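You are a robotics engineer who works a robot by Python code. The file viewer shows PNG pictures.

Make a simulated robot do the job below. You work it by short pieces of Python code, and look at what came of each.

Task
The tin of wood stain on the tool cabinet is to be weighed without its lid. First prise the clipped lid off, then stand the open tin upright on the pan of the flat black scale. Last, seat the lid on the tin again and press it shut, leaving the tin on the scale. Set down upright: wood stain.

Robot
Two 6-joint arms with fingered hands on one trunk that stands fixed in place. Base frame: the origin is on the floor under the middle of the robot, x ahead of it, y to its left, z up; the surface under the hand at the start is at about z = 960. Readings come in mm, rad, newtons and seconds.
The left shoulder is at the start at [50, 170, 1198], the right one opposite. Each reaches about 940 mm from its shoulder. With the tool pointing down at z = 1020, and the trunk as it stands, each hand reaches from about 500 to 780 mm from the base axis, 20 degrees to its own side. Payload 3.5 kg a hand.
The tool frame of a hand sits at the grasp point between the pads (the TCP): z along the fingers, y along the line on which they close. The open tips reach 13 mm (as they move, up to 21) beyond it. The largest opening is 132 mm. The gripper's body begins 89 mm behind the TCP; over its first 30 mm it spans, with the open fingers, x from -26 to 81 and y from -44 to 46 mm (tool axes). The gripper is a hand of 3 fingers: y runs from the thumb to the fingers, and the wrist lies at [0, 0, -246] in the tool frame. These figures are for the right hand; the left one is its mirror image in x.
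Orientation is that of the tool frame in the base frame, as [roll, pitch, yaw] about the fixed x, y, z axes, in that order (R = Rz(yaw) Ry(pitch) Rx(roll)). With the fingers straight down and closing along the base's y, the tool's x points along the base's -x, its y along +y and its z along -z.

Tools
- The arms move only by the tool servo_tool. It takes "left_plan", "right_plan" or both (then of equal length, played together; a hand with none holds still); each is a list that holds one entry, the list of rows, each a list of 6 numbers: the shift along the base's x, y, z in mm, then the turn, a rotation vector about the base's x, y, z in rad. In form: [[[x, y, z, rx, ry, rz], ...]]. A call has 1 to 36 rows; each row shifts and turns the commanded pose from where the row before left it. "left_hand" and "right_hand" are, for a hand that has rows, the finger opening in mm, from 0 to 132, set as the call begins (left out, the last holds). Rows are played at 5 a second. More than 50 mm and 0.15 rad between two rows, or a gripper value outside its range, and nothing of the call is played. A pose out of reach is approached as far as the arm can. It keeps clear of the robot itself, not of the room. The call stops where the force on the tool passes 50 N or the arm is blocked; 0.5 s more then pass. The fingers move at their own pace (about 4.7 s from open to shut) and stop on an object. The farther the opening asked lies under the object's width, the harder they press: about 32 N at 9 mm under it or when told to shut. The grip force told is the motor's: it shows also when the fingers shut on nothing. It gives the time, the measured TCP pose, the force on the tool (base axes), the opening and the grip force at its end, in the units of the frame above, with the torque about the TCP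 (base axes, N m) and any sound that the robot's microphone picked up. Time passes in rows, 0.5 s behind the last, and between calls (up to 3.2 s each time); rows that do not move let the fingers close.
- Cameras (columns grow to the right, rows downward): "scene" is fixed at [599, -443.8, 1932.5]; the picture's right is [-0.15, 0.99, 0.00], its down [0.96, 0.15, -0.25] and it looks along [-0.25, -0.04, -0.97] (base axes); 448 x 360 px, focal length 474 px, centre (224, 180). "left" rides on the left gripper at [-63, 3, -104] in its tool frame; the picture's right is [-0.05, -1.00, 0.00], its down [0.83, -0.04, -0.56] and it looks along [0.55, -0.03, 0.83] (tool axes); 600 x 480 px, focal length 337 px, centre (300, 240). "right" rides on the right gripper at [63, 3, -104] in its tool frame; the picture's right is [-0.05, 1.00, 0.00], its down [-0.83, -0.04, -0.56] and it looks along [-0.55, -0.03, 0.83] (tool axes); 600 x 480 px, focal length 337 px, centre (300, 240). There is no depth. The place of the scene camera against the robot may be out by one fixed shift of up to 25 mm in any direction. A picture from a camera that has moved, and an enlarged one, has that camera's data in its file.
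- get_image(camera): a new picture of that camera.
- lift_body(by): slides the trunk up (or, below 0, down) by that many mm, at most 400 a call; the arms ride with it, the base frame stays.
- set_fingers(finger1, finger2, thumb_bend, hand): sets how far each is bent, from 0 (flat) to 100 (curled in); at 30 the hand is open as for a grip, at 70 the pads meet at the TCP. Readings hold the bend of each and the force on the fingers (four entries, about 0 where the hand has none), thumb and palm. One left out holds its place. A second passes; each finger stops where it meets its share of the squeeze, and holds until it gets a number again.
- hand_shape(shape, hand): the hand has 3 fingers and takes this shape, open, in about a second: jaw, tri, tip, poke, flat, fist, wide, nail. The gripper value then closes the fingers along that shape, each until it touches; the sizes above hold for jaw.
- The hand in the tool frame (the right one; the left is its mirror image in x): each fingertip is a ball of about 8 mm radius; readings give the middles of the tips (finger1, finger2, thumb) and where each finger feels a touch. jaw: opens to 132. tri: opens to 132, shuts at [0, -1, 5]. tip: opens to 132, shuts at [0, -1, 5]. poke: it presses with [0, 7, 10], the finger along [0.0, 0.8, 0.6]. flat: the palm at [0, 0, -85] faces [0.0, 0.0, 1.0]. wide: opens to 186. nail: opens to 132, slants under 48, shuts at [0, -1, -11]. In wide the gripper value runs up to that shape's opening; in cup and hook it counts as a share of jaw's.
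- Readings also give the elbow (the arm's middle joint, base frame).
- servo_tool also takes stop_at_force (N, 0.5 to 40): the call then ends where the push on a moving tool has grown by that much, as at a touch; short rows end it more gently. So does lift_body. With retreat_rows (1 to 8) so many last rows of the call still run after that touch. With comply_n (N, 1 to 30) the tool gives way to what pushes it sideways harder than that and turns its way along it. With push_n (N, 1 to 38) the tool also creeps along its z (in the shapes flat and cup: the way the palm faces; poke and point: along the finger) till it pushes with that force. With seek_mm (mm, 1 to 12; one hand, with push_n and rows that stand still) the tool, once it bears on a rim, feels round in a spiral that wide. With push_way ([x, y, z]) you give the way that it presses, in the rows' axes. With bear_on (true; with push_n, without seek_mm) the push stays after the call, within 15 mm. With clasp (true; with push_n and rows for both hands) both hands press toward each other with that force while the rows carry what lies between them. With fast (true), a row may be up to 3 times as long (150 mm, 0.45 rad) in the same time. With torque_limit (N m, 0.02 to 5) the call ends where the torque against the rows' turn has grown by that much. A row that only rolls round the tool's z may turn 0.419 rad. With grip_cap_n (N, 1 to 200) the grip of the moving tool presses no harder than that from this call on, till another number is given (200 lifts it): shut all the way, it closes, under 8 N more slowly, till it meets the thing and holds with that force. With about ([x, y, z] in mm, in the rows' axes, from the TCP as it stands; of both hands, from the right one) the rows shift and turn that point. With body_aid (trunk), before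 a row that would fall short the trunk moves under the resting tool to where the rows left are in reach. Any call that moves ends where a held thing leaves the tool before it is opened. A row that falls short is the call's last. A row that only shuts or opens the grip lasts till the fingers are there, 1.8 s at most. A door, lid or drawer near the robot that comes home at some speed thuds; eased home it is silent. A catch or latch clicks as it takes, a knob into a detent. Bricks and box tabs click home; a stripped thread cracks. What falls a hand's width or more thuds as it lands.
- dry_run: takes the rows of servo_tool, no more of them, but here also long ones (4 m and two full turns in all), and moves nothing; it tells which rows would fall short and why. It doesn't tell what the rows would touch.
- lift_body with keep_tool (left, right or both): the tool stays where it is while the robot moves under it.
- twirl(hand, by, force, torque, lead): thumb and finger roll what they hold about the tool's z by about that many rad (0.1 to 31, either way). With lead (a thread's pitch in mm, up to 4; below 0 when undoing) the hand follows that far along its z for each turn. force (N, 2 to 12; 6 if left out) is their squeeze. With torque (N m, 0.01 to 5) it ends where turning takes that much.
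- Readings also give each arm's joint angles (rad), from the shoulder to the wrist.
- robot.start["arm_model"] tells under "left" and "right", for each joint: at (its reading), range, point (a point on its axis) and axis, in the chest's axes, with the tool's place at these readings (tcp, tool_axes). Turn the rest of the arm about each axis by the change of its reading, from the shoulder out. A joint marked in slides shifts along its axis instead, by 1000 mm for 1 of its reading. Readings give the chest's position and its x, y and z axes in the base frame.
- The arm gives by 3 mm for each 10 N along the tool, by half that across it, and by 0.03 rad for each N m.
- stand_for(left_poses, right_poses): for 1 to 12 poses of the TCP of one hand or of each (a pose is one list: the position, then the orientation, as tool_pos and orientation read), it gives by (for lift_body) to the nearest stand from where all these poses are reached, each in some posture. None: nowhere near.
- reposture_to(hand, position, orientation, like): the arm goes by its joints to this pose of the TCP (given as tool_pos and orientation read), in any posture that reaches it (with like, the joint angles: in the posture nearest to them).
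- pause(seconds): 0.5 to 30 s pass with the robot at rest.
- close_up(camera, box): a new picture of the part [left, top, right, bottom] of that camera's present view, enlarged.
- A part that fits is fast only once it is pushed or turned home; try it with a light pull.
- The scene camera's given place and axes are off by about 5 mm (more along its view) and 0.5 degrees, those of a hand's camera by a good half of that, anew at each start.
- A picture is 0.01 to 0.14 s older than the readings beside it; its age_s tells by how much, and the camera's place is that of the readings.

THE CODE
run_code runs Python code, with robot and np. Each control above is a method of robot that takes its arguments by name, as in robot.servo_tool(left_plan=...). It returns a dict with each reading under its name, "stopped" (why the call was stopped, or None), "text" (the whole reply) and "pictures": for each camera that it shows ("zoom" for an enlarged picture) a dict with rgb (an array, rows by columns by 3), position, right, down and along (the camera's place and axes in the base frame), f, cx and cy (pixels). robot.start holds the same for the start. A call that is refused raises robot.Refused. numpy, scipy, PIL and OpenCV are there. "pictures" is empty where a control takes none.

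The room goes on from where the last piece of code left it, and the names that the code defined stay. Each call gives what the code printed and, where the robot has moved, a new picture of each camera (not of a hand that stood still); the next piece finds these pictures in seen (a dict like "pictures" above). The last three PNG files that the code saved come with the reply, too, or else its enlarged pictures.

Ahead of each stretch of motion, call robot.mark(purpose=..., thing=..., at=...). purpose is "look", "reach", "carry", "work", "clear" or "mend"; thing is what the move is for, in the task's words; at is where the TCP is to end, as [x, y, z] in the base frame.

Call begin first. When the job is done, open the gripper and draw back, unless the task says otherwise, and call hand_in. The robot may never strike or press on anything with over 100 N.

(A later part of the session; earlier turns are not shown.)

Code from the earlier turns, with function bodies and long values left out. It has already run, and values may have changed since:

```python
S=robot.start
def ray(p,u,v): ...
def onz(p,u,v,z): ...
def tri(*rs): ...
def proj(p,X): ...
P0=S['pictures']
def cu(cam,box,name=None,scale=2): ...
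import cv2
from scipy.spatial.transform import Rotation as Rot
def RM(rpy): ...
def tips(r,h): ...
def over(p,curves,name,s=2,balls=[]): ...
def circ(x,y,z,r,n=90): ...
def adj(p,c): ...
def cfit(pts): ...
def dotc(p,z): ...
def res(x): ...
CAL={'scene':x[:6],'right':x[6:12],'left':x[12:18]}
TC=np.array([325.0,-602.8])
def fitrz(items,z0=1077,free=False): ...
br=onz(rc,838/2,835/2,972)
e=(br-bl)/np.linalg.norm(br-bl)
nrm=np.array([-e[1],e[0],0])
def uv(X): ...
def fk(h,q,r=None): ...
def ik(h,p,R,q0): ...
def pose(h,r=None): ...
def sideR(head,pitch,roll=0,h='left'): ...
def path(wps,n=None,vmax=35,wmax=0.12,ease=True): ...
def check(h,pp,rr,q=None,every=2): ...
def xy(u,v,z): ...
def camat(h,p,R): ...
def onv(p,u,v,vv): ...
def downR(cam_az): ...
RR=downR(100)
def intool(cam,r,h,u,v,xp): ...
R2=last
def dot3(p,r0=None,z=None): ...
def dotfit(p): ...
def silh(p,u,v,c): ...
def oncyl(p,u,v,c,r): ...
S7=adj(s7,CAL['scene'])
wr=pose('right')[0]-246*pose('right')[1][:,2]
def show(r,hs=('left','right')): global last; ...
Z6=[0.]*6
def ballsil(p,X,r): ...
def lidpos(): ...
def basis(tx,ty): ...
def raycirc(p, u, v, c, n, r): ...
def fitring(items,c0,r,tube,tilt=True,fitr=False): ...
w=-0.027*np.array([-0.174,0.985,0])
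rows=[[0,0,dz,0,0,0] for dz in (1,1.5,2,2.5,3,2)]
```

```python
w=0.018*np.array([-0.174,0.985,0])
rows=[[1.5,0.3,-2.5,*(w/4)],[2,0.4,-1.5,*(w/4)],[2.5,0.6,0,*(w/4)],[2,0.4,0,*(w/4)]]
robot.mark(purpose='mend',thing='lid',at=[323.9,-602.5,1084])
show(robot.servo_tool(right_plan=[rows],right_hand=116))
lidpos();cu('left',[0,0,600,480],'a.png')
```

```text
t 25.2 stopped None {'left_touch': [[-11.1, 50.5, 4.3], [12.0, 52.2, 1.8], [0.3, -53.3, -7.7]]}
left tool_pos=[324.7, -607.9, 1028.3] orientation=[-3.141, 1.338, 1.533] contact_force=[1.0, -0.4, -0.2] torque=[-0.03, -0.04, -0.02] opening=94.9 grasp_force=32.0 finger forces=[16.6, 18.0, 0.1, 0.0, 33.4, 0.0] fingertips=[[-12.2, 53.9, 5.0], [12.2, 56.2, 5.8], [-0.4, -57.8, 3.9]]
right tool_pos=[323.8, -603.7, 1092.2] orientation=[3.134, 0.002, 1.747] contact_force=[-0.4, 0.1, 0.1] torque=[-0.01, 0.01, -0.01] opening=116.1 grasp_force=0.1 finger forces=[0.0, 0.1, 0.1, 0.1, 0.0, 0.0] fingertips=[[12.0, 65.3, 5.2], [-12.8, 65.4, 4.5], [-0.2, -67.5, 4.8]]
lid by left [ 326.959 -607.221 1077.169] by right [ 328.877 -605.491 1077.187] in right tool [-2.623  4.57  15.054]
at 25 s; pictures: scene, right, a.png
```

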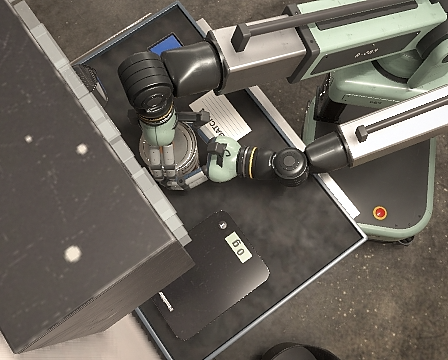

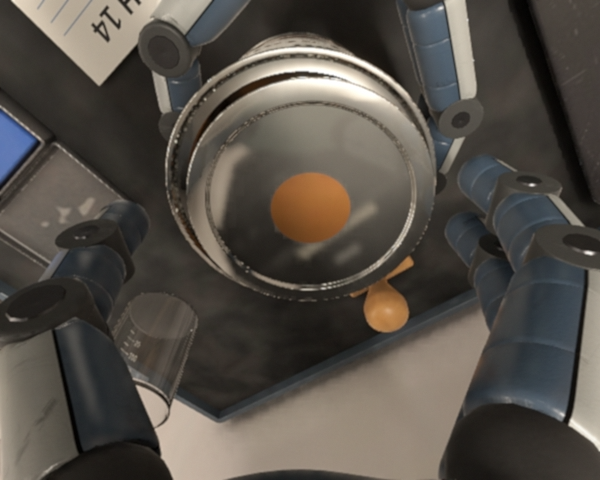

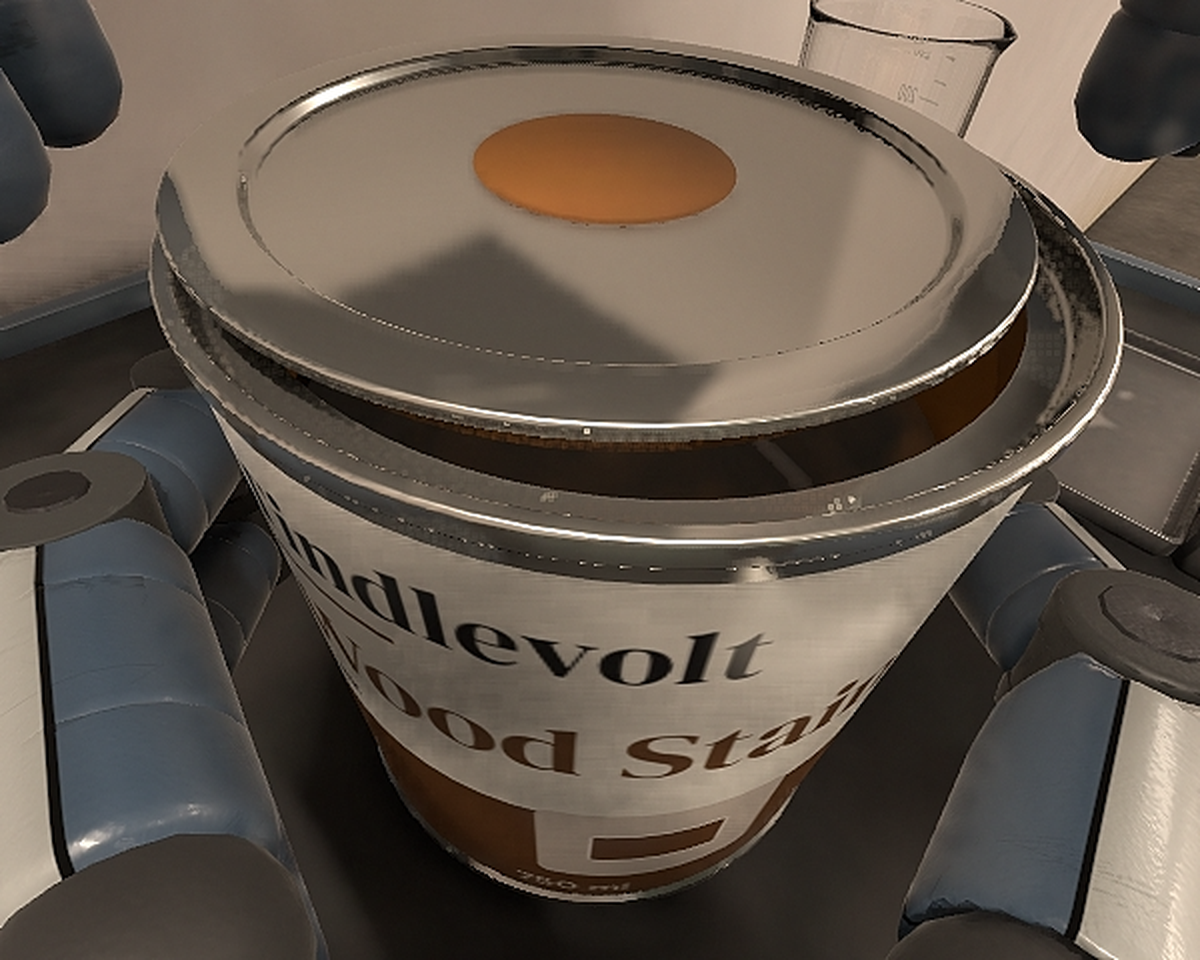

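```python
show(robot.servo_tool(right_plan=[[[0.3,0,-3.5,0,0,0],[0.2,0,-4,0,0,0],[0,0,-2.3,0,0,0]]]),['right'])
show(robot.servo_tool(right_plan=[[Z6]*3],right_hand=92,grip_cap_n=7))
lidpos();cu('left',[0,0,600,480],'a.png')
```

```text
t 26.2 stopped None {'left_touch': [[-11.4, 49.4, 3.9], [12.0, 51.8, 1.6], [0.6, -53.3, -8.0]]}
right tool_pos=[324.3, -603.5, 1082.0] orientation=[3.134, 0.002, 1.747] contact_force=[0.4, -0.7, 0.8] torque=[0.01, -0.02, -0.02] opening=116.5 grasp_force=0.0 finger forces=[0.0, 0.0, 0.0, 0.0, 0.0, 0.0] fingertips=[[12.0, 65.3, 5.2], [-12.8, 65.4, 4.5], [-0.2, -67.5, 4.8]]
t 27.5 stopped None {'left_mean force': [1.24, 0.24, 0.39], 'left_touch': [[-11.8, 50.2, 4.2], [12.4, 52.3, 1.6], [0.2, -53.3, -7.5]], 'right_mean force': [0.27, 0.27, 0.22], 'right_touch': [[10.3, 52.1, 5.6], [-11.0, 51.2, 6.4], [-1.4, -51.7, 5.0]]}
left tool_pos=[324.7, -607.9, 1028.3] orientation=[-3.141, 1.338, 1.533] contact_force=[0.5, 1.2, -0.5] torque=[0.0, -0.06, -0.01] opening=94.9 grasp_force=31.6 finger forces=[16.5, 17.9, 0.1, 0.0, 33.5, 0.0] fingertips=[[-12.2, 53.9, 5.0], [12.2, 56.2, 5.8], [-0.4, -57.8, 3.9]]
right tool_pos=[324.5, -603.3, 1081.7] orientation=[3.134, 0.002, 1.747] contact_force=[1.1, 0.6, -0.7] torque=[0.04, 0.05, -0.02] opening=99.8 grasp_force=6.5 finger forces=[3.0, 2.7, 0.1, 0.1, 4.9, 0.0] fingertips=[[12.0, 58.0, 5.7], [-12.8, 57.3, 6.3], [0.1, -59.0, 4.1]]
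lid by left [ 323.026 -607.534 1077.136] by right [ 324.816 -605.315 1076.313] in right tool [-2.028 -0.083  5.391]
at 28 s; pictures: scene, right, a.png
```

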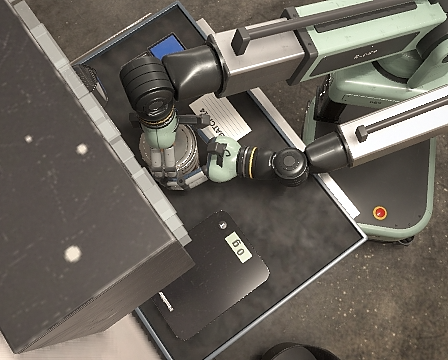

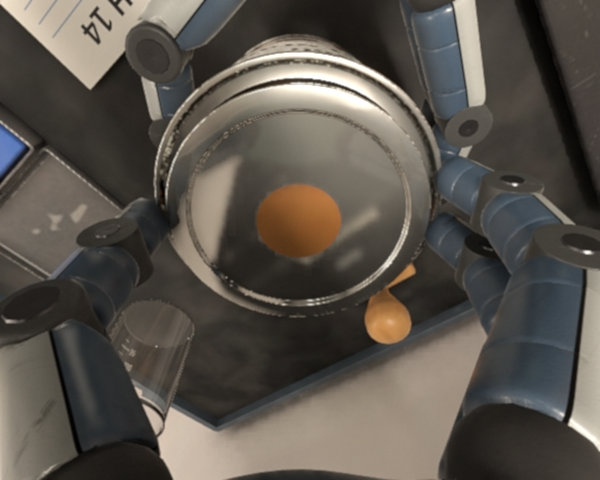

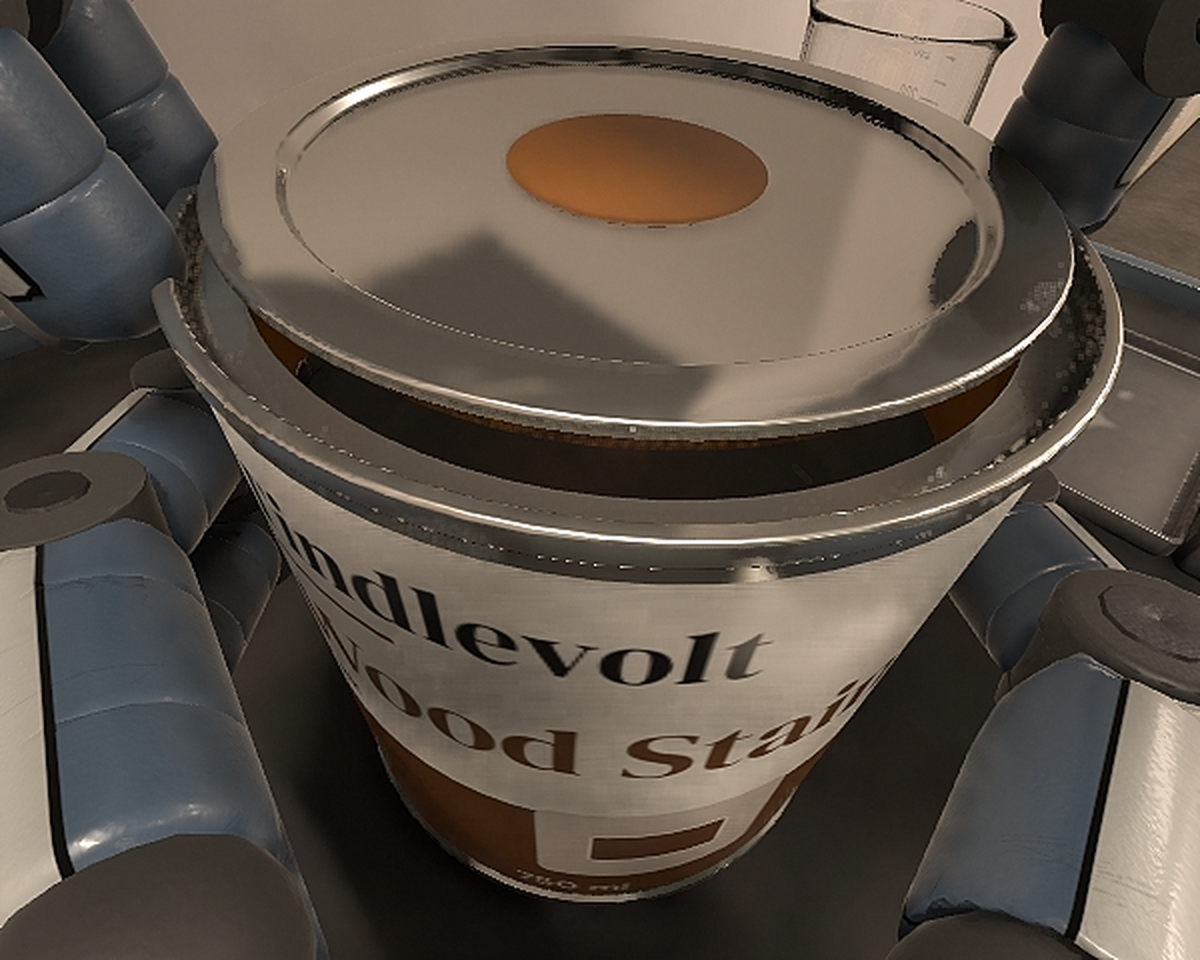

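```python
robot.mark(purpose='carry',thing='lid',at=[324.5,-604.5,1095])
rows=[[0,dy,dz,0,0,0] for dy,dz in ((-0.3,0.8),(-0.3,1.2),(-0.3,1.5),(-0.3,2),(0,2.5),(0,3),(0,2))]
show(robot.servo_tool(right_plan=[rows]))
lidpos();cu('left',[0,0,600,480],'a.png')
```

```text
t 29.3 stopped None {'left_touch': [[-11.0, 50.0, 1.7], [12.0, 52.2, 1.1], [-0.2, -53.3, -8.0]], 'right_touch': [[8.3, 50.5, 5.5], [-11.1, 50.5, 4.8], [0.1, -51.3, 3.1]]}
left tool_pos=[324.6, -608.0, 1028.2] orientation=[-3.139, 1.337, 1.529] contact_force=[1.2, 0.4, 0.3] torque=[0.0, -0.03, -0.05] opening=94.3 grasp_force=32.1 finger forces=[16.5, 17.9, 0.1, 0.0, 33.1, 0.0] fingertips=[[-11.9, 54.1, 4.8], [12.2, 56.2, 5.8], [-0.4, -57.8, 3.9]]
right tool_pos=[324.9, -603.0, 1095.6] orientation=[3.134, 0.002, 1.747] contact_force=[0.4, -1.2, -0.6] torque=[0.0, 0.01, 0.0] opening=97.9 grasp_force=6.7 finger forces=[2.8, 3.4, 0.0, 0.1, 6.3, 0.0] fingertips=[[11.9, 56.7, 4.5], [-12.8, 57.3, 6.3], [0.3, -57.8, 5.1]]
lid by left [ 324.607 -600.362 1091.724] by right [ 325.838 -606.032 1090.047] in right tool [-3.138  0.35   5.562]
at 29 s; pictures: scene, right, a.png
```

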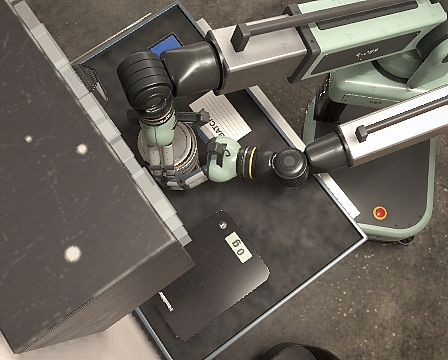

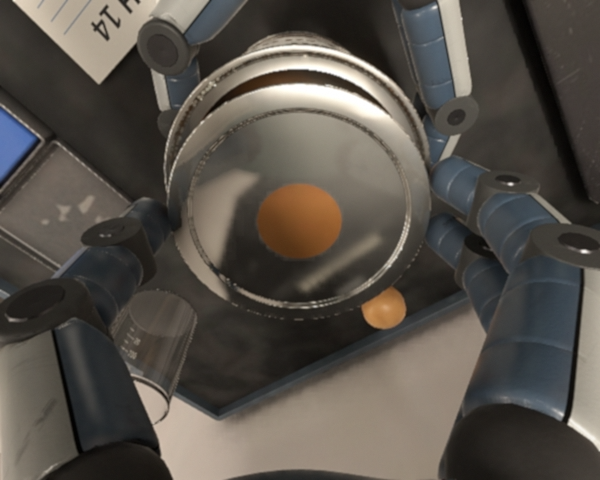

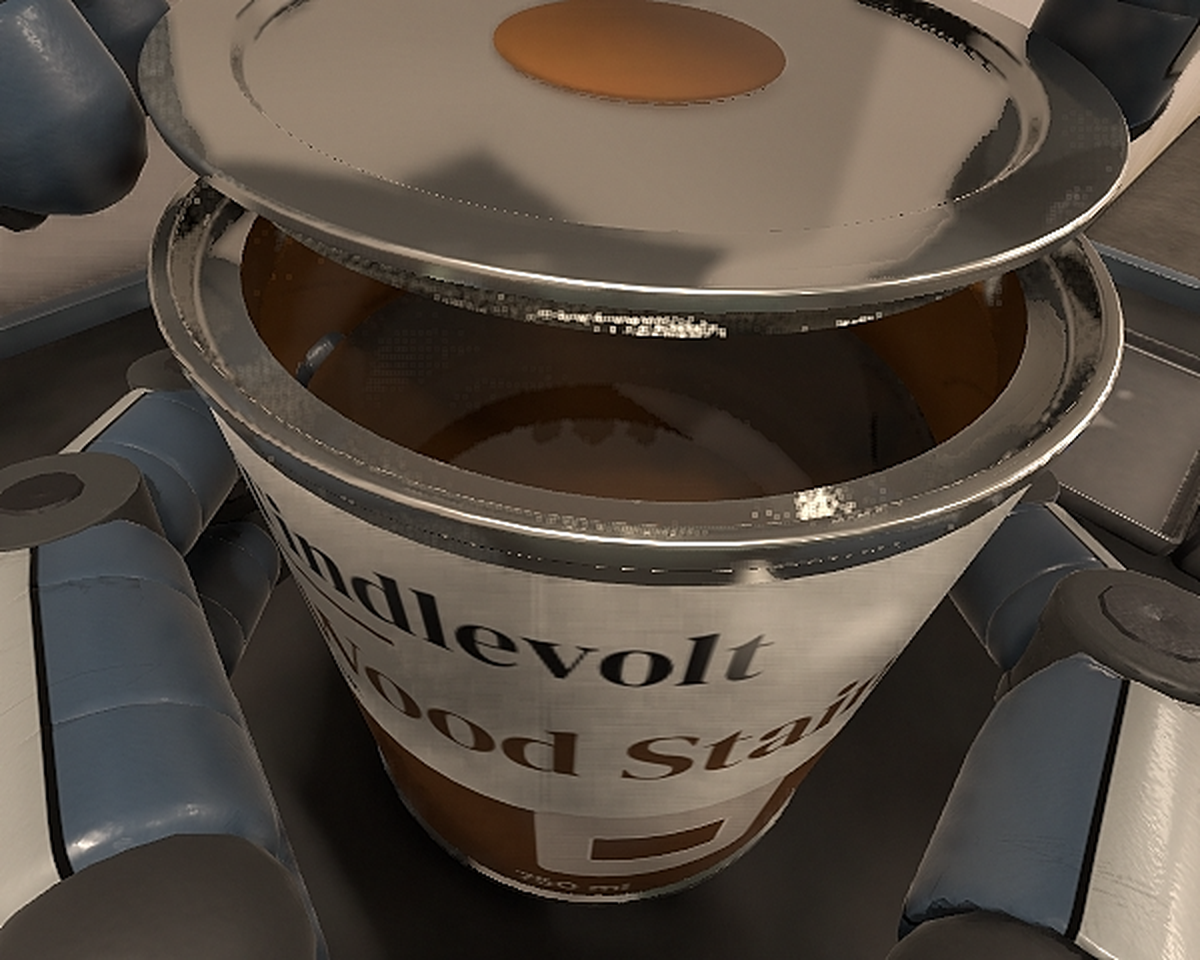

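```python
p,R=pose('right',R2)
print('box',[ (R.T@(onz(S7,u/3,v/3,p[2]+zz)-p)).round(1) for u,v,zz in [(235,790,122),(235,860,122),(268,922,88)]])
print('wrist r',np.linalg.norm(onz(S7,303/3,800/3,p[2]+185)-onz(S7,648/3,700/3,p[2]+185))/2, 'housing r',np.linalg.norm(onz(S7,190/3,600/3,wr[2])-onz(S7,590/3,440/3,wr[2]))/2)
def handpts():
    P=[];t=np.linspace(0,2*np.pi,48,endpoint=False)
    for z in np.arange(-88,-222,-4.):
        hx=np.interp(-z,[88,120,148,200],[29,31,33,35]);hy=np.interp(-z,[88,115,148,200],[46,46,33,35]);ex=np.interp(-z,[120,148],[2.6,2])
        P+=list(np.stack([hx*np.sign(np.cos(t))*np.abs(np.cos(t))**(2/ex),hy*np.sign(np.sin(t))*np.abs(np.sin(t))**(2/ex),z+0*t],1))
    nb=len(P)
    for z in np.arange(-88,-126,-4.):
        P+=[[-46,y,z] for y in (-10,0,10)]+[[82,y,z] for y in (-12,0,15)]
    return np.array(P),nb
HP,NB=handpts()
def cabdist(X):
    U=np.stack([(X-br)@e,(X-br)@nrm,X[:,2]],1);out=[]
    for lo,hi in [((-502,-30,1221),(-122.5,136,1515)),((-490,130,1255),(-135,153,1500))]:
        dd=np.maximum(np.array(lo)-U,U-np.array(hi));out.append(np.linalg.norm(np.maximum(dd,0),axis=1)+np.minimum(dd.max(1),0))
    return np.minimum(*out)
def clear(p,R):
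    X=p+HP@R.T;dd=cabdist(X)
    w=p-246*R[:,2];a_=np.array([50,-170,1198.])-w;a_/=np.linalg.norm(a_);ax=np.cross(a_,R[:,2]);ax/=np.linalg.norm(ax);b_=np.cross(ax,a_)
    t=np.linspace(0,2*np.pi,36)
    H=np.concatenate([w+s*ax+32*(np.outer(np.cos(t),a_)+np.outer(np.sin(t),b_)) for s in (-37,-18,0,18,37)]+[w+s*a_+37*(np.outer(np.cos(t),ax)+np.outer(np.sin(t),b_)) for s in (30,50,70,100)])
    return np.array([dd[:NB].min(),dd[NB:].min(),cabdist(H).min()]).round(0)
def tiltR(az,deg):
    R=downR(az);return R@Rot.from_rotvec([0,-np.radians(deg),0]).as_matrix()
print(tiltR(0,10)[:,2])
for uu,vv in [(-100,150),(-104,146)]:
  for az in (20,45,70,100):
    print(uu,vv,az,[ (tl,clear(xy(uu,vv,1098),tiltR(az,tl)).tolist(),clear(xy(uu,vv,1112),tiltR(az,tl)).tolist()) for tl in (4,7,10)])
print(clear(np.r_[TC,1150],RR))
```

```text
box [array([ -46.9,   -9.6, -122. ]), array([ -46.4,    3.6, -122.1]), array([-47.5,   2.2, -88.1])]
wrist r 28.65945378526042 housing r 31.565839960966688
[-0.174  0.    -0.985]
-100 150 20 [(4, [-4.0, 21.0, -0.0], [-7.0, 17.0, 0.0]), (7, [1.0, 18.0, 9.0], [-1.0, 15.0, 9.0]), (10, [6.0, 15.0, 18.0], [4.0, 15.0, 18.0])]
-100 150 45 [(4, [1.0, 4.0, 3.0], [1.0, 4.0, 3.0]), (7, [7.0, 4.0, 14.0], [6.0, 4.0, 14.0]), (10, [14.0, 4.0, 25.0], [12.0, 4.0, 25.0])]
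-100 150 70 [(4, [4.0, -4.0, 4.0], [4.0, -8.0, 3.0]), (7, [11.0, -1.0, 15.0], [10.0, -3.0, 15.0]), (10, [17.0, 3.0, 26.0], [15.0, 2.0, 26.0])]
-100 150 100 [(4, [3.0, -4.0, -0.0], [2.0, -7.0, 0.0]), (7, [9.0, -3.0, 10.0], [8.0, -4.0, 10.0]), (10, [15.0, 0.0, 21.0], [13.0, -1.0, 21.0])]
-104 146 20 [(4, [-7.0, 17.0, -4.0], [-10.0, 16.0, -4.0]), (7, [-3.0, 14.0, 4.0], [-5.0, 14.0, 4.0]), (10, [2.0, 11.0, 14.0], [-0.0, 11.0, 14.0])]
-104 146 45 [(4, [-3.0, 0.0, -1.0], [-3.0, 0.0, -1.0]), (7, [3.0, 0.0, 9.0], [2.0, 0.0, 9.0]), (10, [9.0, 0.0, 20.0], [7.0, 0.0, 20.0])]
-104 146 70 [(4, [0.0, -4.0, -1.0], [0.0, -11.0, -1.0]), (7, [5.0, -5.0, 10.0], [4.0, -6.0, 10.0]), (10, [11.0, -0.0, 21.0], [10.0, -1.0, 21.0])]
-104 146 100 [(4, [-2.0, -4.0, -4.0], [-2.0, -11.0, -4.0]), (7, [3.0, -6.0, 4.0], [2.0, -8.0, 4.0]), (10, [9.0, -3.0, 15.0], [8.0, -5.0, 15.0])]
[27. 23. 27.]
at 29 s; pictures: none, as the robot has not moved
```

```python
print([ (az,tl,clear(xy(-100,150,1098),tiltR(az,tl)).tolist(),clear(xy(-100,150,1118),tiltR(az,tl)).tolist()) for az in (30,35,40) for tl in (9,)])
TS=xy(-100,150,976);print(TS)
prof=np.array([1,2.5,4,5,5,4,2.5,1]);prof=prof/prof.sum()
robot.mark(purpose='carry',thing='open tin of wood stain',at=[TS[0]+0.4,TS[1]-5.4,1044])
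show(robot.servo_tool(left_plan=[[[0,0,36*k,0,0,0] for k in prof]],right_plan=[[[-4*k,4*k,56*k,0,0,0] for k in prof]]))
def lidin():
    ra=adj(cu('right',[220,150,380,278]),CAL['right']);b_=dot3(ra,16.05,1077)[0];p,R=pose('right');print('lid',b_,'in tool',R.T@(b_-p))
lidin()
```

```text
[(30, 9, [7.0, 11.0, 18.0], [5.0, 10.0, 18.0]), (35, 9, [9.0, 9.0, 19.0], [7.0, 9.0, 19.0]), (40, 9, [10.0, 6.0, 20.0], [8.0, 6.0, 20.0])]
[ 551.404 -474.284  976.   ]
t 31.9 stopped None {'left_touch': [[-11.5, 49.7, 2.5], [12.6, 52.6, 1.6], [-0.4, -54.0, -8.4]], 'right_touch': [[9.7, 49.1, 5.3], [-11.1, 51.1, 5.7], [0.2, -52.1, 3.3]]}
left tool_pos=[324.6, -608.2, 1063.4] orientation=[-3.132, 1.339, 1.537] contact_force=[-0.3, -0.5, -8.0] torque=[-0.04, 0.01, 0.01] opening=94.3 grasp_force=31.7 finger forces=[16.2, 17.8, 0.0, 0.0, 33.9, 0.0] fingertips=[[-11.8, 53.2, 5.3], [12.2, 56.2, 5.8], [-0.4, -57.8, 3.9]]
right tool_pos=[321.7, -599.9, 1151.1] orientation=[3.134, 0.002, 1.747] contact_force=[-0.7, 0.2, -0.1] torque=[0.0, 0.02, 0.0] opening=97.8 grasp_force=7.2 finger forces=[2.7, 4.1, 0.1, 0.1, 6.7, 0.0] fingertips=[[11.9, 56.7, 4.5], [-12.8, 57.3, 6.3], [0.3, -57.8, 5.1]]
lid [ 321.948 -602.708 1144.298] in tool [-2.794 -0.299  6.806]
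at 32 s; pictures: scene, right, left, 102_zoom.png
```

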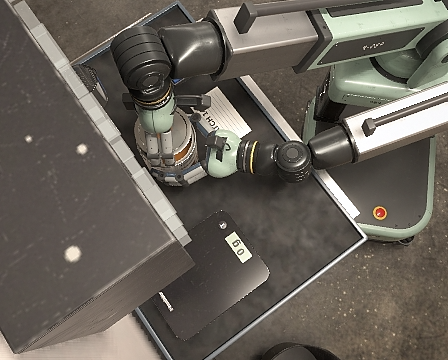

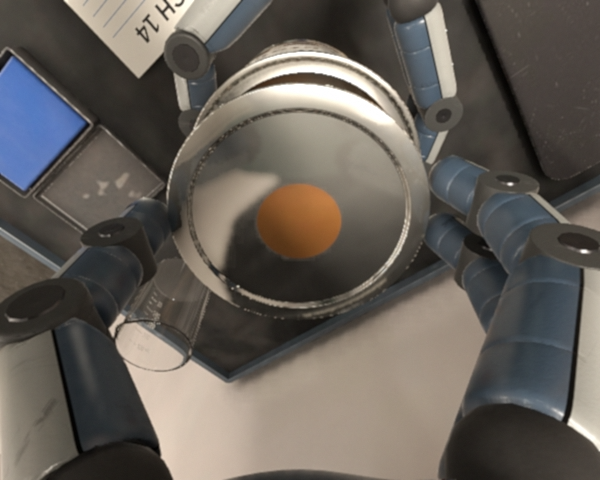

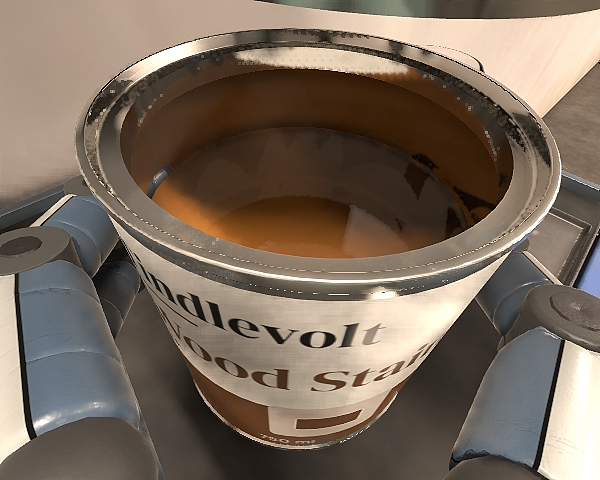

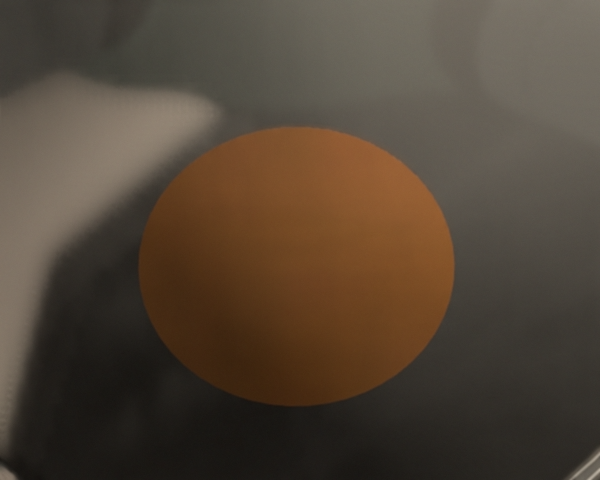

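```python
def intoolcam(p,h):
    # camera of picture p expressed in its own tool frame (fixed mount)
    sg=1 if h=='right' else -1
    p0,R0=pose(h,S);c=P0[h];q=dict(p)
    q['position']=np.array([sg*62.5,3,-104.]);q['right'],q['down'],q['along']=[R0.T@c[k] for k in ('right','down','along')]
    return adj(q,CAL[h])
def lidin():
    z=cu('right',[220,150,380,278]);q=intoolcam(z,'right');c=dot3(q,16.05,6)[0];print('lid in tool',c,'ellipse',cv2.fitEllipse(dotfit(z).astype(np.float32)));return c
lidin()
def mj(n):
    s=np.linspace(0,1,n+1);return 10*s**3-15*s**4+6*s**5
def cs(n): return 0.5-0.5*np.cos(np.pi*np.linspace(0,1,n+1))
n=18
sL=np.r_[cs(16),1,1]
dL=np.outer(sL,[227.1,128.2,0]);dL[:,2]=-10*np.clip((np.arange(n+1)-11)/7,0,1)
rowsL=[[*map(float,dL[i+1]-dL[i]),0,0,0] for i in range(n)]
pR,R_=pose('right');WR=xy(-235,222,1140);sR=np.r_[0,0,0,0,cs(14)]
rv=Rot.from_matrix(tiltR(35,4)@R_.T).as_rotvec()
rowsR=[[*map(float,(WR-pR)*(sR[i+1]-sR[i])),*map(float,rv*(sR[i+1]-sR[i]))] for i in range(n)]
from scipy.spatial.distance import cdist
def fingers(a):
    P=[]
    for x,sg in ((12,1),(-12,1),(0,-1)):
        J=np.array([[x,sg*28,-92],[x,sg*(a-9),-44],[x,sg*(a+1),-14],[x,sg*a,5]])
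        for i in range(3): P+=list(np.linspace(J[i],J[i+1],6))
    return np.array(P)
HRp=np.r_[HP[::3],fingers(58),circ(0,0,6,52,24)];HLp=np.r_[HP[::3]*[-1,1,1],fingers(58),HP[NB:]*[-1,1,1]]
pL,RL_=pose('left')
for i in range(0,n+1,2):
    Rr=Rot.from_rotvec(rv*sR[i]).as_matrix()@R_;pr=pR+(WR-pR)*sR[i]
    print(i,cdist(pr+HRp@Rr.T,pL+dL[i]+HLp@RL_.T).min().round(0),clear(pr,Rr),cabdist(pr+fingers(58)@Rr.T).min().round(0))
print(robot.dry_run(left_plan=[rowsL],right_plan=[rowsR])['text'])
```

```text
lid in tool [-2.374 -0.041  7.336] ellipse ((299.26226806640625, 262.97125244140625), (270.4101257324219, 316.4041442871094), 99.18883514404297)
0 20.0 [32. 28. 33.] 47.0
2 22.0 [32. 28. 33.] 47.0
4 35.0 [32. 28. 33.] 47.0
6 63.0 [31. 29. 34.] 46.0
8 78.0 [29. 33. 35.] 45.0
10 84.0 [26. 40. 36.] 44.0
12 90.0 [24. 49. 36.] 44.0
14 93.0 [23. 57. 36.] 46.0
16 91.0 [22. 43. 35.] 46.0
18 90.0 [22. 38. 34.] 45.0
every row is in reach
left fingertips at the last pose, as now bent (base frame): [[606.0, -490.0, 1064.0], [608.0, -485.0, 1040.0], [494.0, -482.0, 1052.0]]
right fingertips at the last pose, as now bent (base frame): [[446.0, -558.0, 1135.0], [427.0, -573.0, 1135.0], [371.0, -471.0, 1136.0]]
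at 32 s; pictures: scene, 104_zoom.png
```

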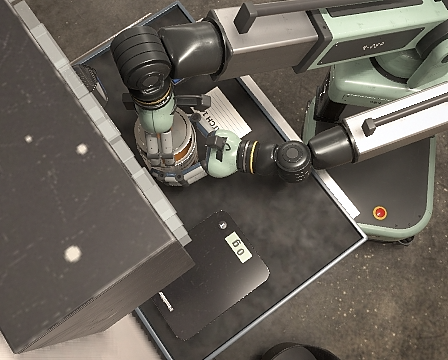

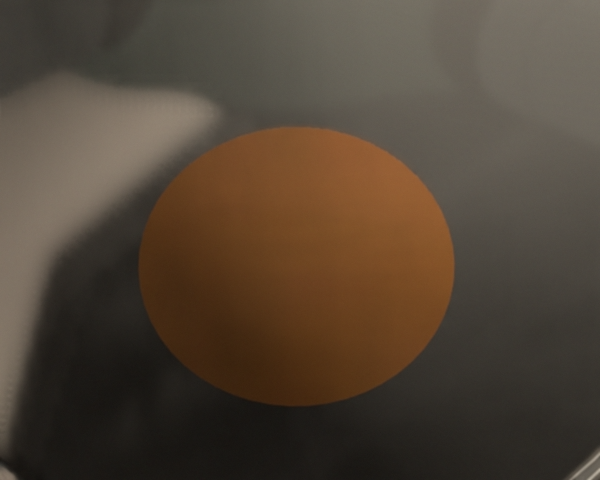

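```python
def dotfit(p):
    im=cv2.GaussianBlur(np.ascontiguousarray(p['rgb']),(5,5),0)
    h=cv2.cvtColor(im,cv2.COLOR_RGB2HSV)
    m=((h[...,1]>115)&(h[...,2]>30)&(h[...,0]<24)).astype(np.uint8)
    cs_,_=cv2.findContours(m,cv2.RETR_EXTERNAL,cv2.CHAIN_APPROX_NONE)
    return max(cs_,key=cv2.contourArea)[:,0,:]+0.5
lidin()
show(robot.servo_tool(left_plan=[rowsL],right_plan=[rowsR]))
lidin()
s9=cu('scene',[130,190,300,326],'a.png',3)
```

```text
lid in tool [-1.158 -0.357  4.328] ellipse ((296.3557434082031, 267.11724853515625), (279.3601989746094, 315.70111083984375), 89.02798461914062)
t 36.7 stopped None {'left_touch': [[-11.1, 50.3, 2.9], [12.7, 51.8, 2.2], [-0.6, -53.0, -8.6]], 'right_touch': [[8.6, 50.0, 4.5], [-11.0, 51.6, 5.3], [-0.3, -51.9, 3.1]]}
left tool_pos=[552.8, -481.3, 1053.5] orientation=[-3.13, 1.338, 1.541] contact_force=[0.3, -0.8, -8.0] torque=[-0.01, 0.0, -0.01] opening=94.2 grasp_force=32.2 finger forces=[16.4, 17.7, 0.0, 0.0, 33.9, 0.0] fingertips=[[-11.8, 53.2, 5.3], [12.2, 56.2, 5.8], [-0.4, -57.8, 3.9]]
right tool_pos=[404.2, -517.5, 1139.6] orientation=[-3.14, 0.064, 0.61] contact_force=[0.3, -0.2, -0.1] torque=[0.03, 0.0, 0.01] opening=97.8 grasp_force=6.9 finger forces=[2.7, 4.0, 0.0, 0.0, 6.7, 0.0] fingertips=[[11.9, 56.7, 4.5], [-12.8, 57.3, 6.3], [0.3, -57.8, 5.1]]
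lid in tool [-1.626 -0.359  5.245] ellipse ((296.6185302734375, 266.6151428222656), (276.65313720703125, 313.8492431640625), 88.98514556884766)
at 37 s; pictures: scene, right, left, a.png
```

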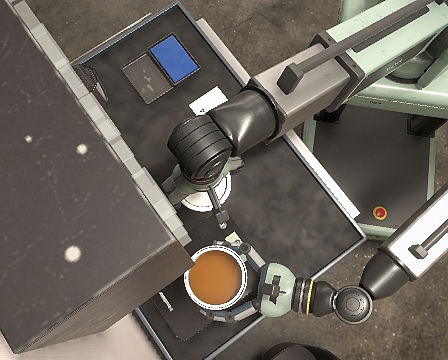

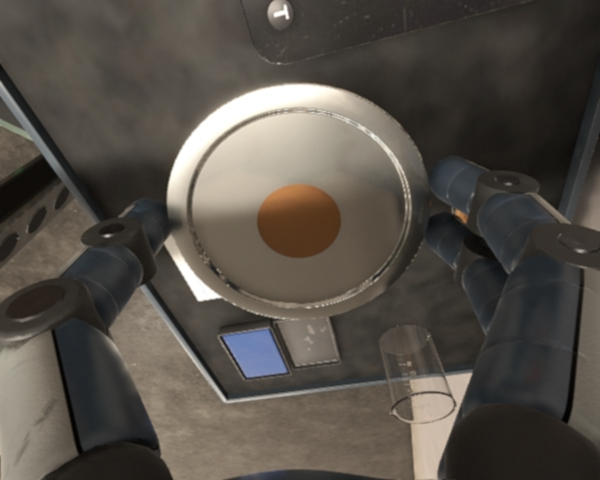

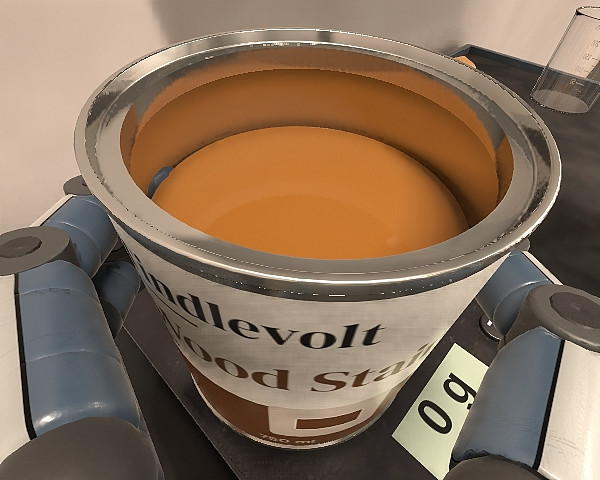

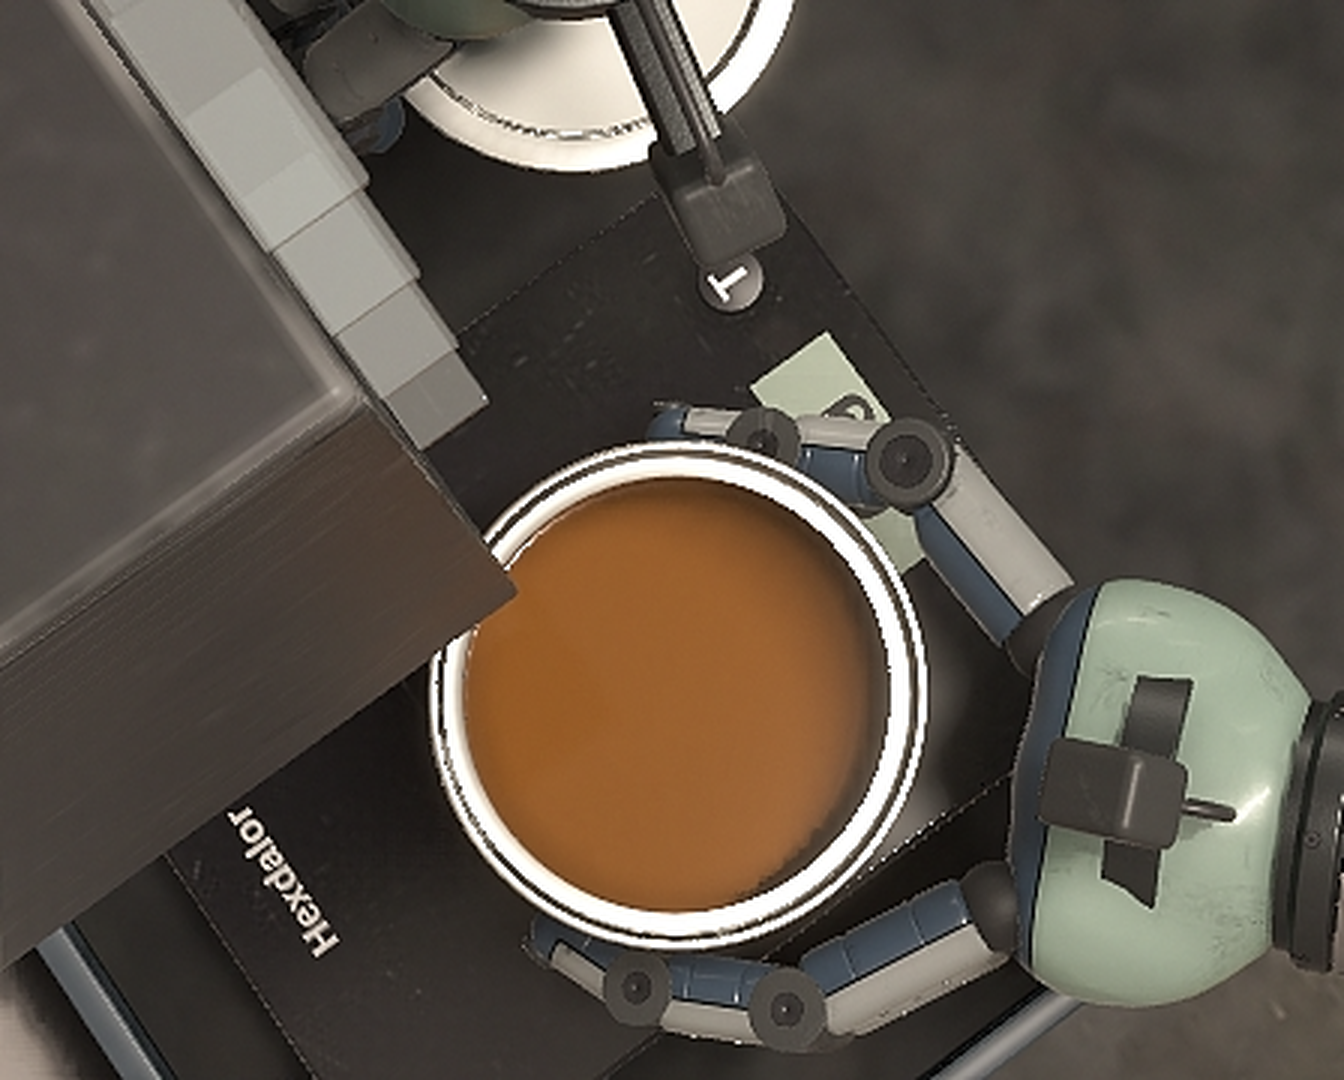

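```python
S9=adj(s9,CAL['scene'])
pts=np.array([onz(S9,u/3,v/3,1100) for u,v in [(429,700),(930,690),(680,438),(680,950),(857,515),(505,875),(858,873)]])
f=cfit(pts);print(f,uv(np.array([f[0],f[1],1100])))
print('edge',uv(onz(S9,940/3,820/3,976)),uv(onz(S9,620/3,1068/3,976)),'handle',uv(onz(S9,487/3,402/3,1275)),uv(onz(S9,458/3,350/3,1345)),'corner',uv(onz(S9,519/3,592/3,1222)))
U=uv(np.array([f[0],f[1],1100]));dxy=(-101-U[0])*e+(150-U[1])*nrm;print(dxy)
assert np.linalg.norm(dxy)<5
rows=[[dxy[0]/2,dxy[1]/2,-2.5,0,0,0]]*2+[[0,0,-1.5,0,0,0]]*2+[[0,0,-1,0,0,0]]*8
show(robot.servo_tool(left_plan=[rows],stop_at_force=7))
```

```text
(np.float64(553.9920209410807), np.float64(-471.90909220351244), np.float64(54.060124463825694), np.float64(0.20779136843665083)) [ -96.491  149.845 1100.   ]
edge [-39.709 184.428 976.   ] [-38.292  86.613 976.   ] handle [-146.874  149.953 1275.   ] [-146.13   150.212 1345.   ] corner [-122.117  135.131 1222.   ]
[-3.294 -3.082  0.   ]
t 38.8 stopped stopped in row 8 (left hand): the force on the tool changed by as much as was asked; the commanded pose now lies on the row's line, as far along as the tool got {'left_touch': [[-10.8, 50.1, 3.0], [11.4, 52.2, 1.9], [0.9, -53.1, -7.6]], 'right_touch': [[8.7, 49.9, 4.9], [-11.5, 50.9, 5.6], [-0.1, -51.9, 3.6]], 'stopped in row 8 (left hand)': "the force on the tool changed by as much as was asked; the commanded pose now lies on the row's line, as far along as the tool got"}
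left tool_pos=[549.3, -484.6, 1045.8] orientation=[-3.137, 1.336, 1.533] contact_force=[0.8, -1.6, -5.4] torque=[-0.05, -0.05, -0.02] opening=94.2 grasp_force=32.0 finger forces=[16.8, 17.5, 0.1, 0.1, 33.8, 0.0] fingertips=[[-11.8, 53.2, 5.3], [12.2, 56.2, 5.8], [-0.4, -57.8, 3.9]]
right tool_pos=[404.3, -517.9, 1140.0] orientation=[-3.14, 0.064, 0.61] contact_force=[0.6, -1.1, -0.4] torque=[0.01, 0.03, 0.01] opening=97.8 grasp_force=7.1 finger forces=[2.7, 4.1, 0.0, 0.0, 6.7, 0.0] fingertips=[[11.9, 56.7, 4.5], [-12.8, 57.3, 6.3], [0.3, -57.8, 5.1]]
at 39 s; pictures: scene, left
```

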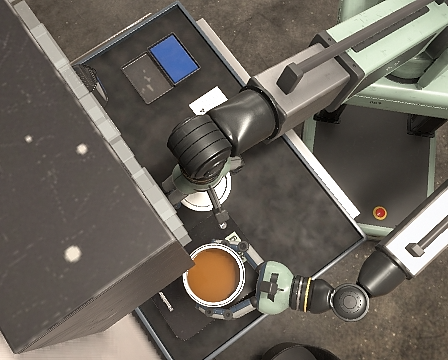

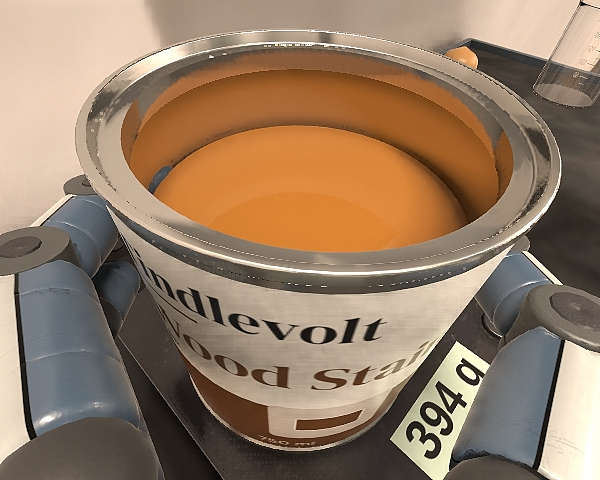

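```python
pL,RL_=pose('left');BL=pL-135*RL_[:,2]
rows,pp,rr=path([(pL,RL_),(pL-60*RL_[:,2],RL_),(BL,sideR(-92,7))],vmax=24)
rows=[[0,0,-0.7,0,0,0]]+[Z6]*5+rows
robot.mark(purpose='clear',thing='open tin of wood stain',at=BL.tolist())
show(robot.servo_tool(left_plan=[rows],left_hand=132))
lidin()
s9=cu('scene',[160,210,280,306],'a.png',3)
```

```text
t 42.8 stopped None {'right_touch': [[8.7, 49.2, 4.9], [-10.6, 51.0, 6.3], [0.1, -51.7, 3.2]]}
left tool_pos=[555.1, -352.3, 1076.4] orientation=[3.109, 1.452, 1.504] contact_force=[0.8, 0.0, 0.3] torque=[0.02, -0.02, 0.0] opening=130.6 grasp_force=0.0 finger forces=[0.1, 0.1, 0.0, 0.1, 0.0, 0.0] fingertips=[[-11.6, 73.8, 4.6], [12.0, 73.9, 4.9], [0.5, -75.5, 2.9]]
right tool_pos=[403.7, -518.2, 1141.1] orientation=[3.141, 0.064, 0.61] contact_force=[0.0, 0.4, -0.2] torque=[-0.01, 0.0, 0.02] opening=97.8 grasp_force=7.0 finger forces=[2.8, 4.0, 0.1, 0.0, 6.7, 0.0] fingertips=[[11.9, 56.7, 4.5], [-12.8, 57.3, 6.3], [0.3, -57.8, 5.1]]
lid in tool [-1.624 -0.359  5.239] ellipse ((296.61810302734375, 266.6334533691406), (276.6415100097656, 313.891357421875), 89.00336456298828)
at 43 s; pictures: scene, left, a.png
```

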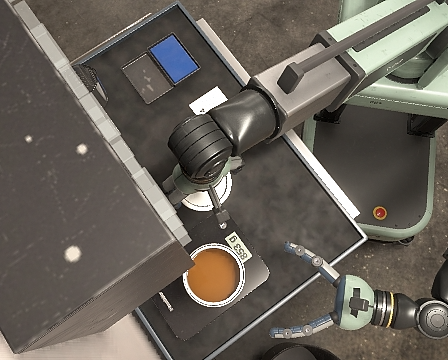

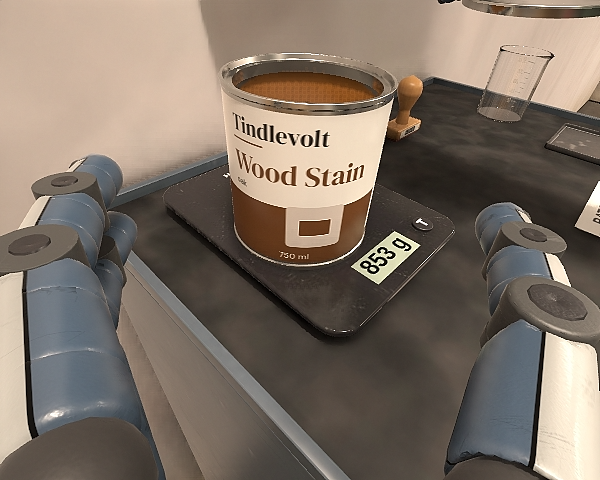

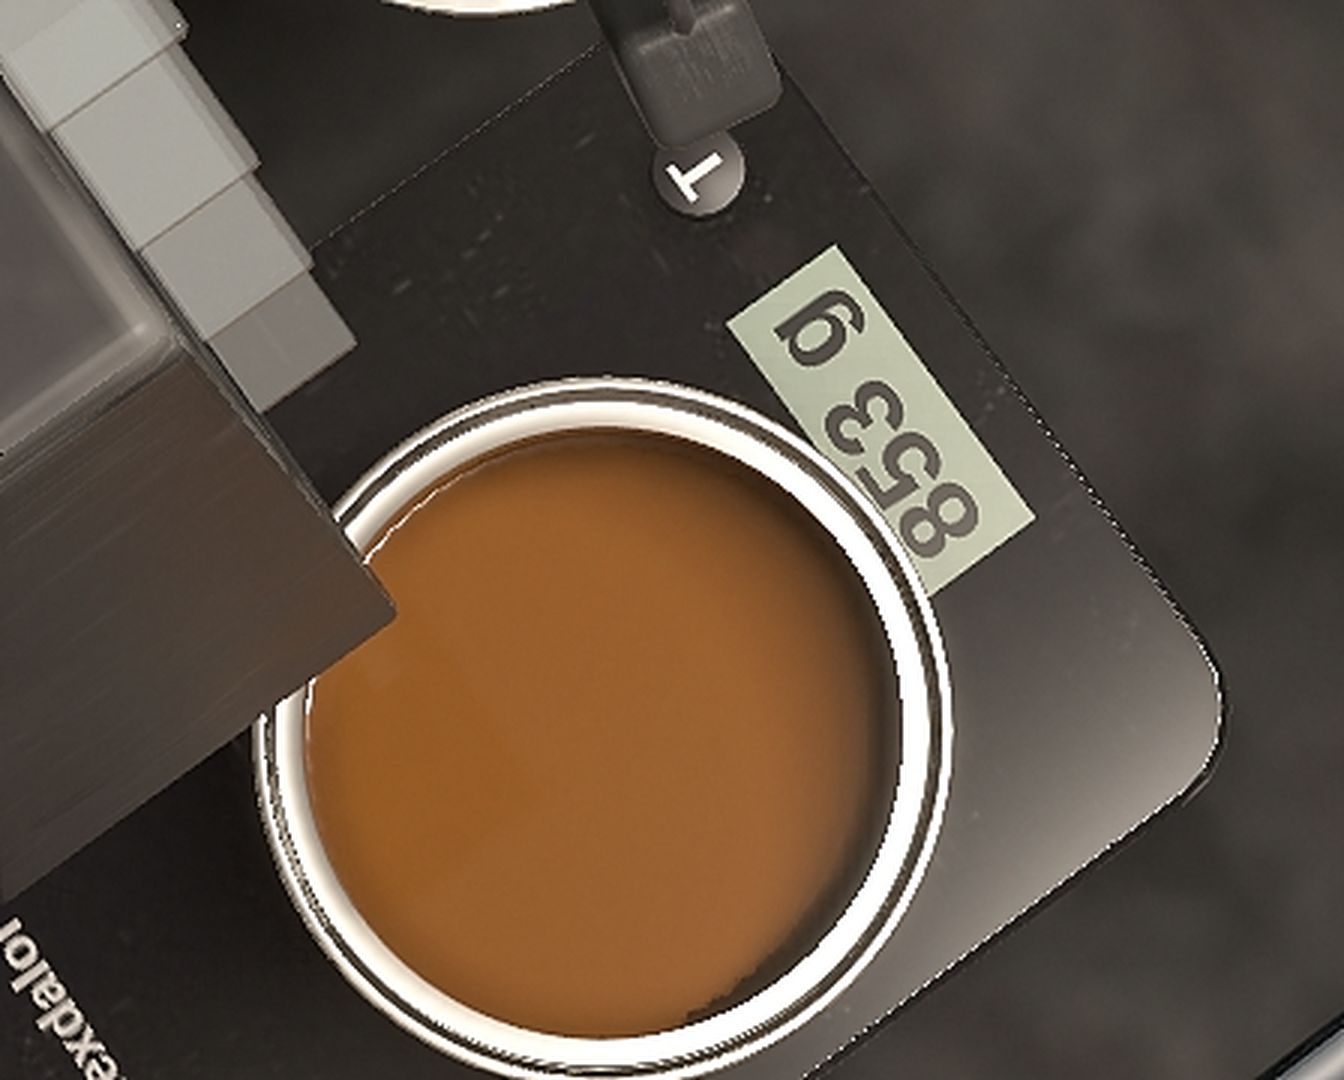

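```python
S9=adj(s9,CAL['scene'])
pts=np.array([onz(S9,u/3,v/3,1092) for u,v in [(252,735),(955,730),(603,376),(850,480),(355,985),(850,982),(400,445)]])
f=cfit(pts);print(f,uv(np.array([f[0],f[1],1100])))
TS2=np.array([549.8,-477.0,0]);U=uv(TS2);print(U)
RT=tiltR(36,9)
H2=np.r_[TS2[:2],1118]+2.5*np.r_[RT[:2,0],0];UH=uv(H2)
wps=[pose('right'),(xy(-160,220,1130),tiltR(36,8)),(xy(-112,205,1124),RT),(xy(-97,180,1120),RT),(H2,RT)]
rows,pp,rr=path(wps,vmax=15)
for p_,r_ in zip(pp,rr):
    Rr=r_.as_matrix();pL,RL_=pose('left')
    print(uv(p_).round(0),clear(p_,Rr),cabdist(p_+fingers(58)@Rr.T).min().round(0),cdist(p_+HRp@Rr.T,pL+np.r_[HLp,fingers(75)]@RL_.T).min().round(0))
print(robot.dry_run(right_plan=[rows])['text'])
```

```text
(np.float64(550.4286124827343), np.float64(-476.41187984936926), np.float64(53.95238103684432), np.float64(0.17760584220285391)) [-102.195  149.187 1100.   ]
[-103.056  149.217    0.   ]
[-235.  224. 1141.] [23. 40. 36.] 46.0 141.0
[-230.  224. 1140.] [24. 41. 35.] 47.0 136.0
[-220.  225. 1139.] [24. 41. 35.] 48.0 126.0
[-205.  225. 1136.] [25. 46. 33.] 50.0 113.0
[-191.  224. 1134.] [24. 54. 31.] 50.0 101.0
[-177.  223. 1132.] [23. 65. 28.] 51.0 90.0
[-164.  221. 1130.] [22. 62. 25.] 50.0 79.0
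[-150.  218. 1129.] [20. 60. 21.] 48.0 70.0
[-135.  216. 1127.] [20. 57. 19.] 47.0 62.0
[-121.  211. 1125.] [22. 52. 25.] 45.0 56.0
[-110.  203. 1124.] [24. 45. 31.] 39.0 54.0
[-102.  191. 1122.] [19. 33. 31.] 33.0 57.0
[ -97.  179. 1120.] [16. 23. 31.] 29.0 63.0
[ -96.  165. 1119.] [13. 15. 27.] 26.0 71.0
[ -99.  154. 1118.] [ 9. 12. 22.] 24.0 79.0
[-101.  149. 1118.] [ 7.  7. 19.] 22.0 81.0
every row is in reach
right fingertips at the last pose, as now bent (base frame): [[594.0, -515.0, 1110.0], [575.0, -530.0, 1113.0], [517.0, -430.0, 1112.0]]
at 43 s; pictures: scene
```

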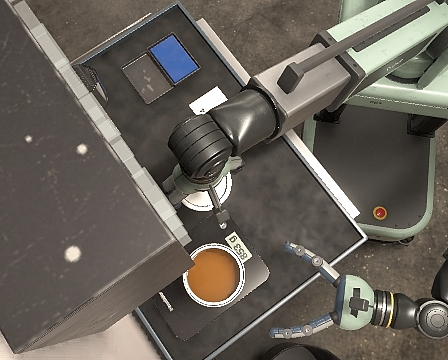

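```python
robot.pause(seconds=1.0)
cu('left',[330,205,450,301],'c.png',1)
H2b=H2+2*e+3*nrm
wps[0]=pose('right');wps[-1]=(H2b,RT)
rows,pp,rr=path(wps,vmax=15)
robot.mark(purpose='carry',thing='lid',at=[float(H2[0]),float(H2[1]),1099])
show(robot.servo_tool(right_plan=[rows]),['right'])
lidin()
n1=cu('left',[190,0,430,160],'a.png');n2=cu('right',[130,40,470,340],'b.png')
```

```text
t 47.2 stopped None {'right_touch': [[9.5, 50.2, 4.4], [-11.3, 50.8, 6.8], [0.4, -51.9, 2.9]]}
right tool_pos=[550.3, -471.0, 1118.2] orientation=[3.137, 0.156, 0.632] contact_force=[0.3, 0.0, -0.1] torque=[0.0, -0.01, -0.02] opening=97.8 grasp_force=7.2 finger forces=[2.8, 4.0, 0.1, 0.0, 6.7, 0.0] fingertips=[[11.9, 56.7, 4.5], [-12.8, 57.3, 6.3], [0.3, -57.8, 5.1]]
lid in tool [-1.362 -0.311  4.9  ] ellipse ((296.957763671875, 266.0313720703125), (277.8748779296875, 314.6888427734375), 88.79042053222656)
at 47 s; pictures: scene, right, c.png, a.png, b.png
```

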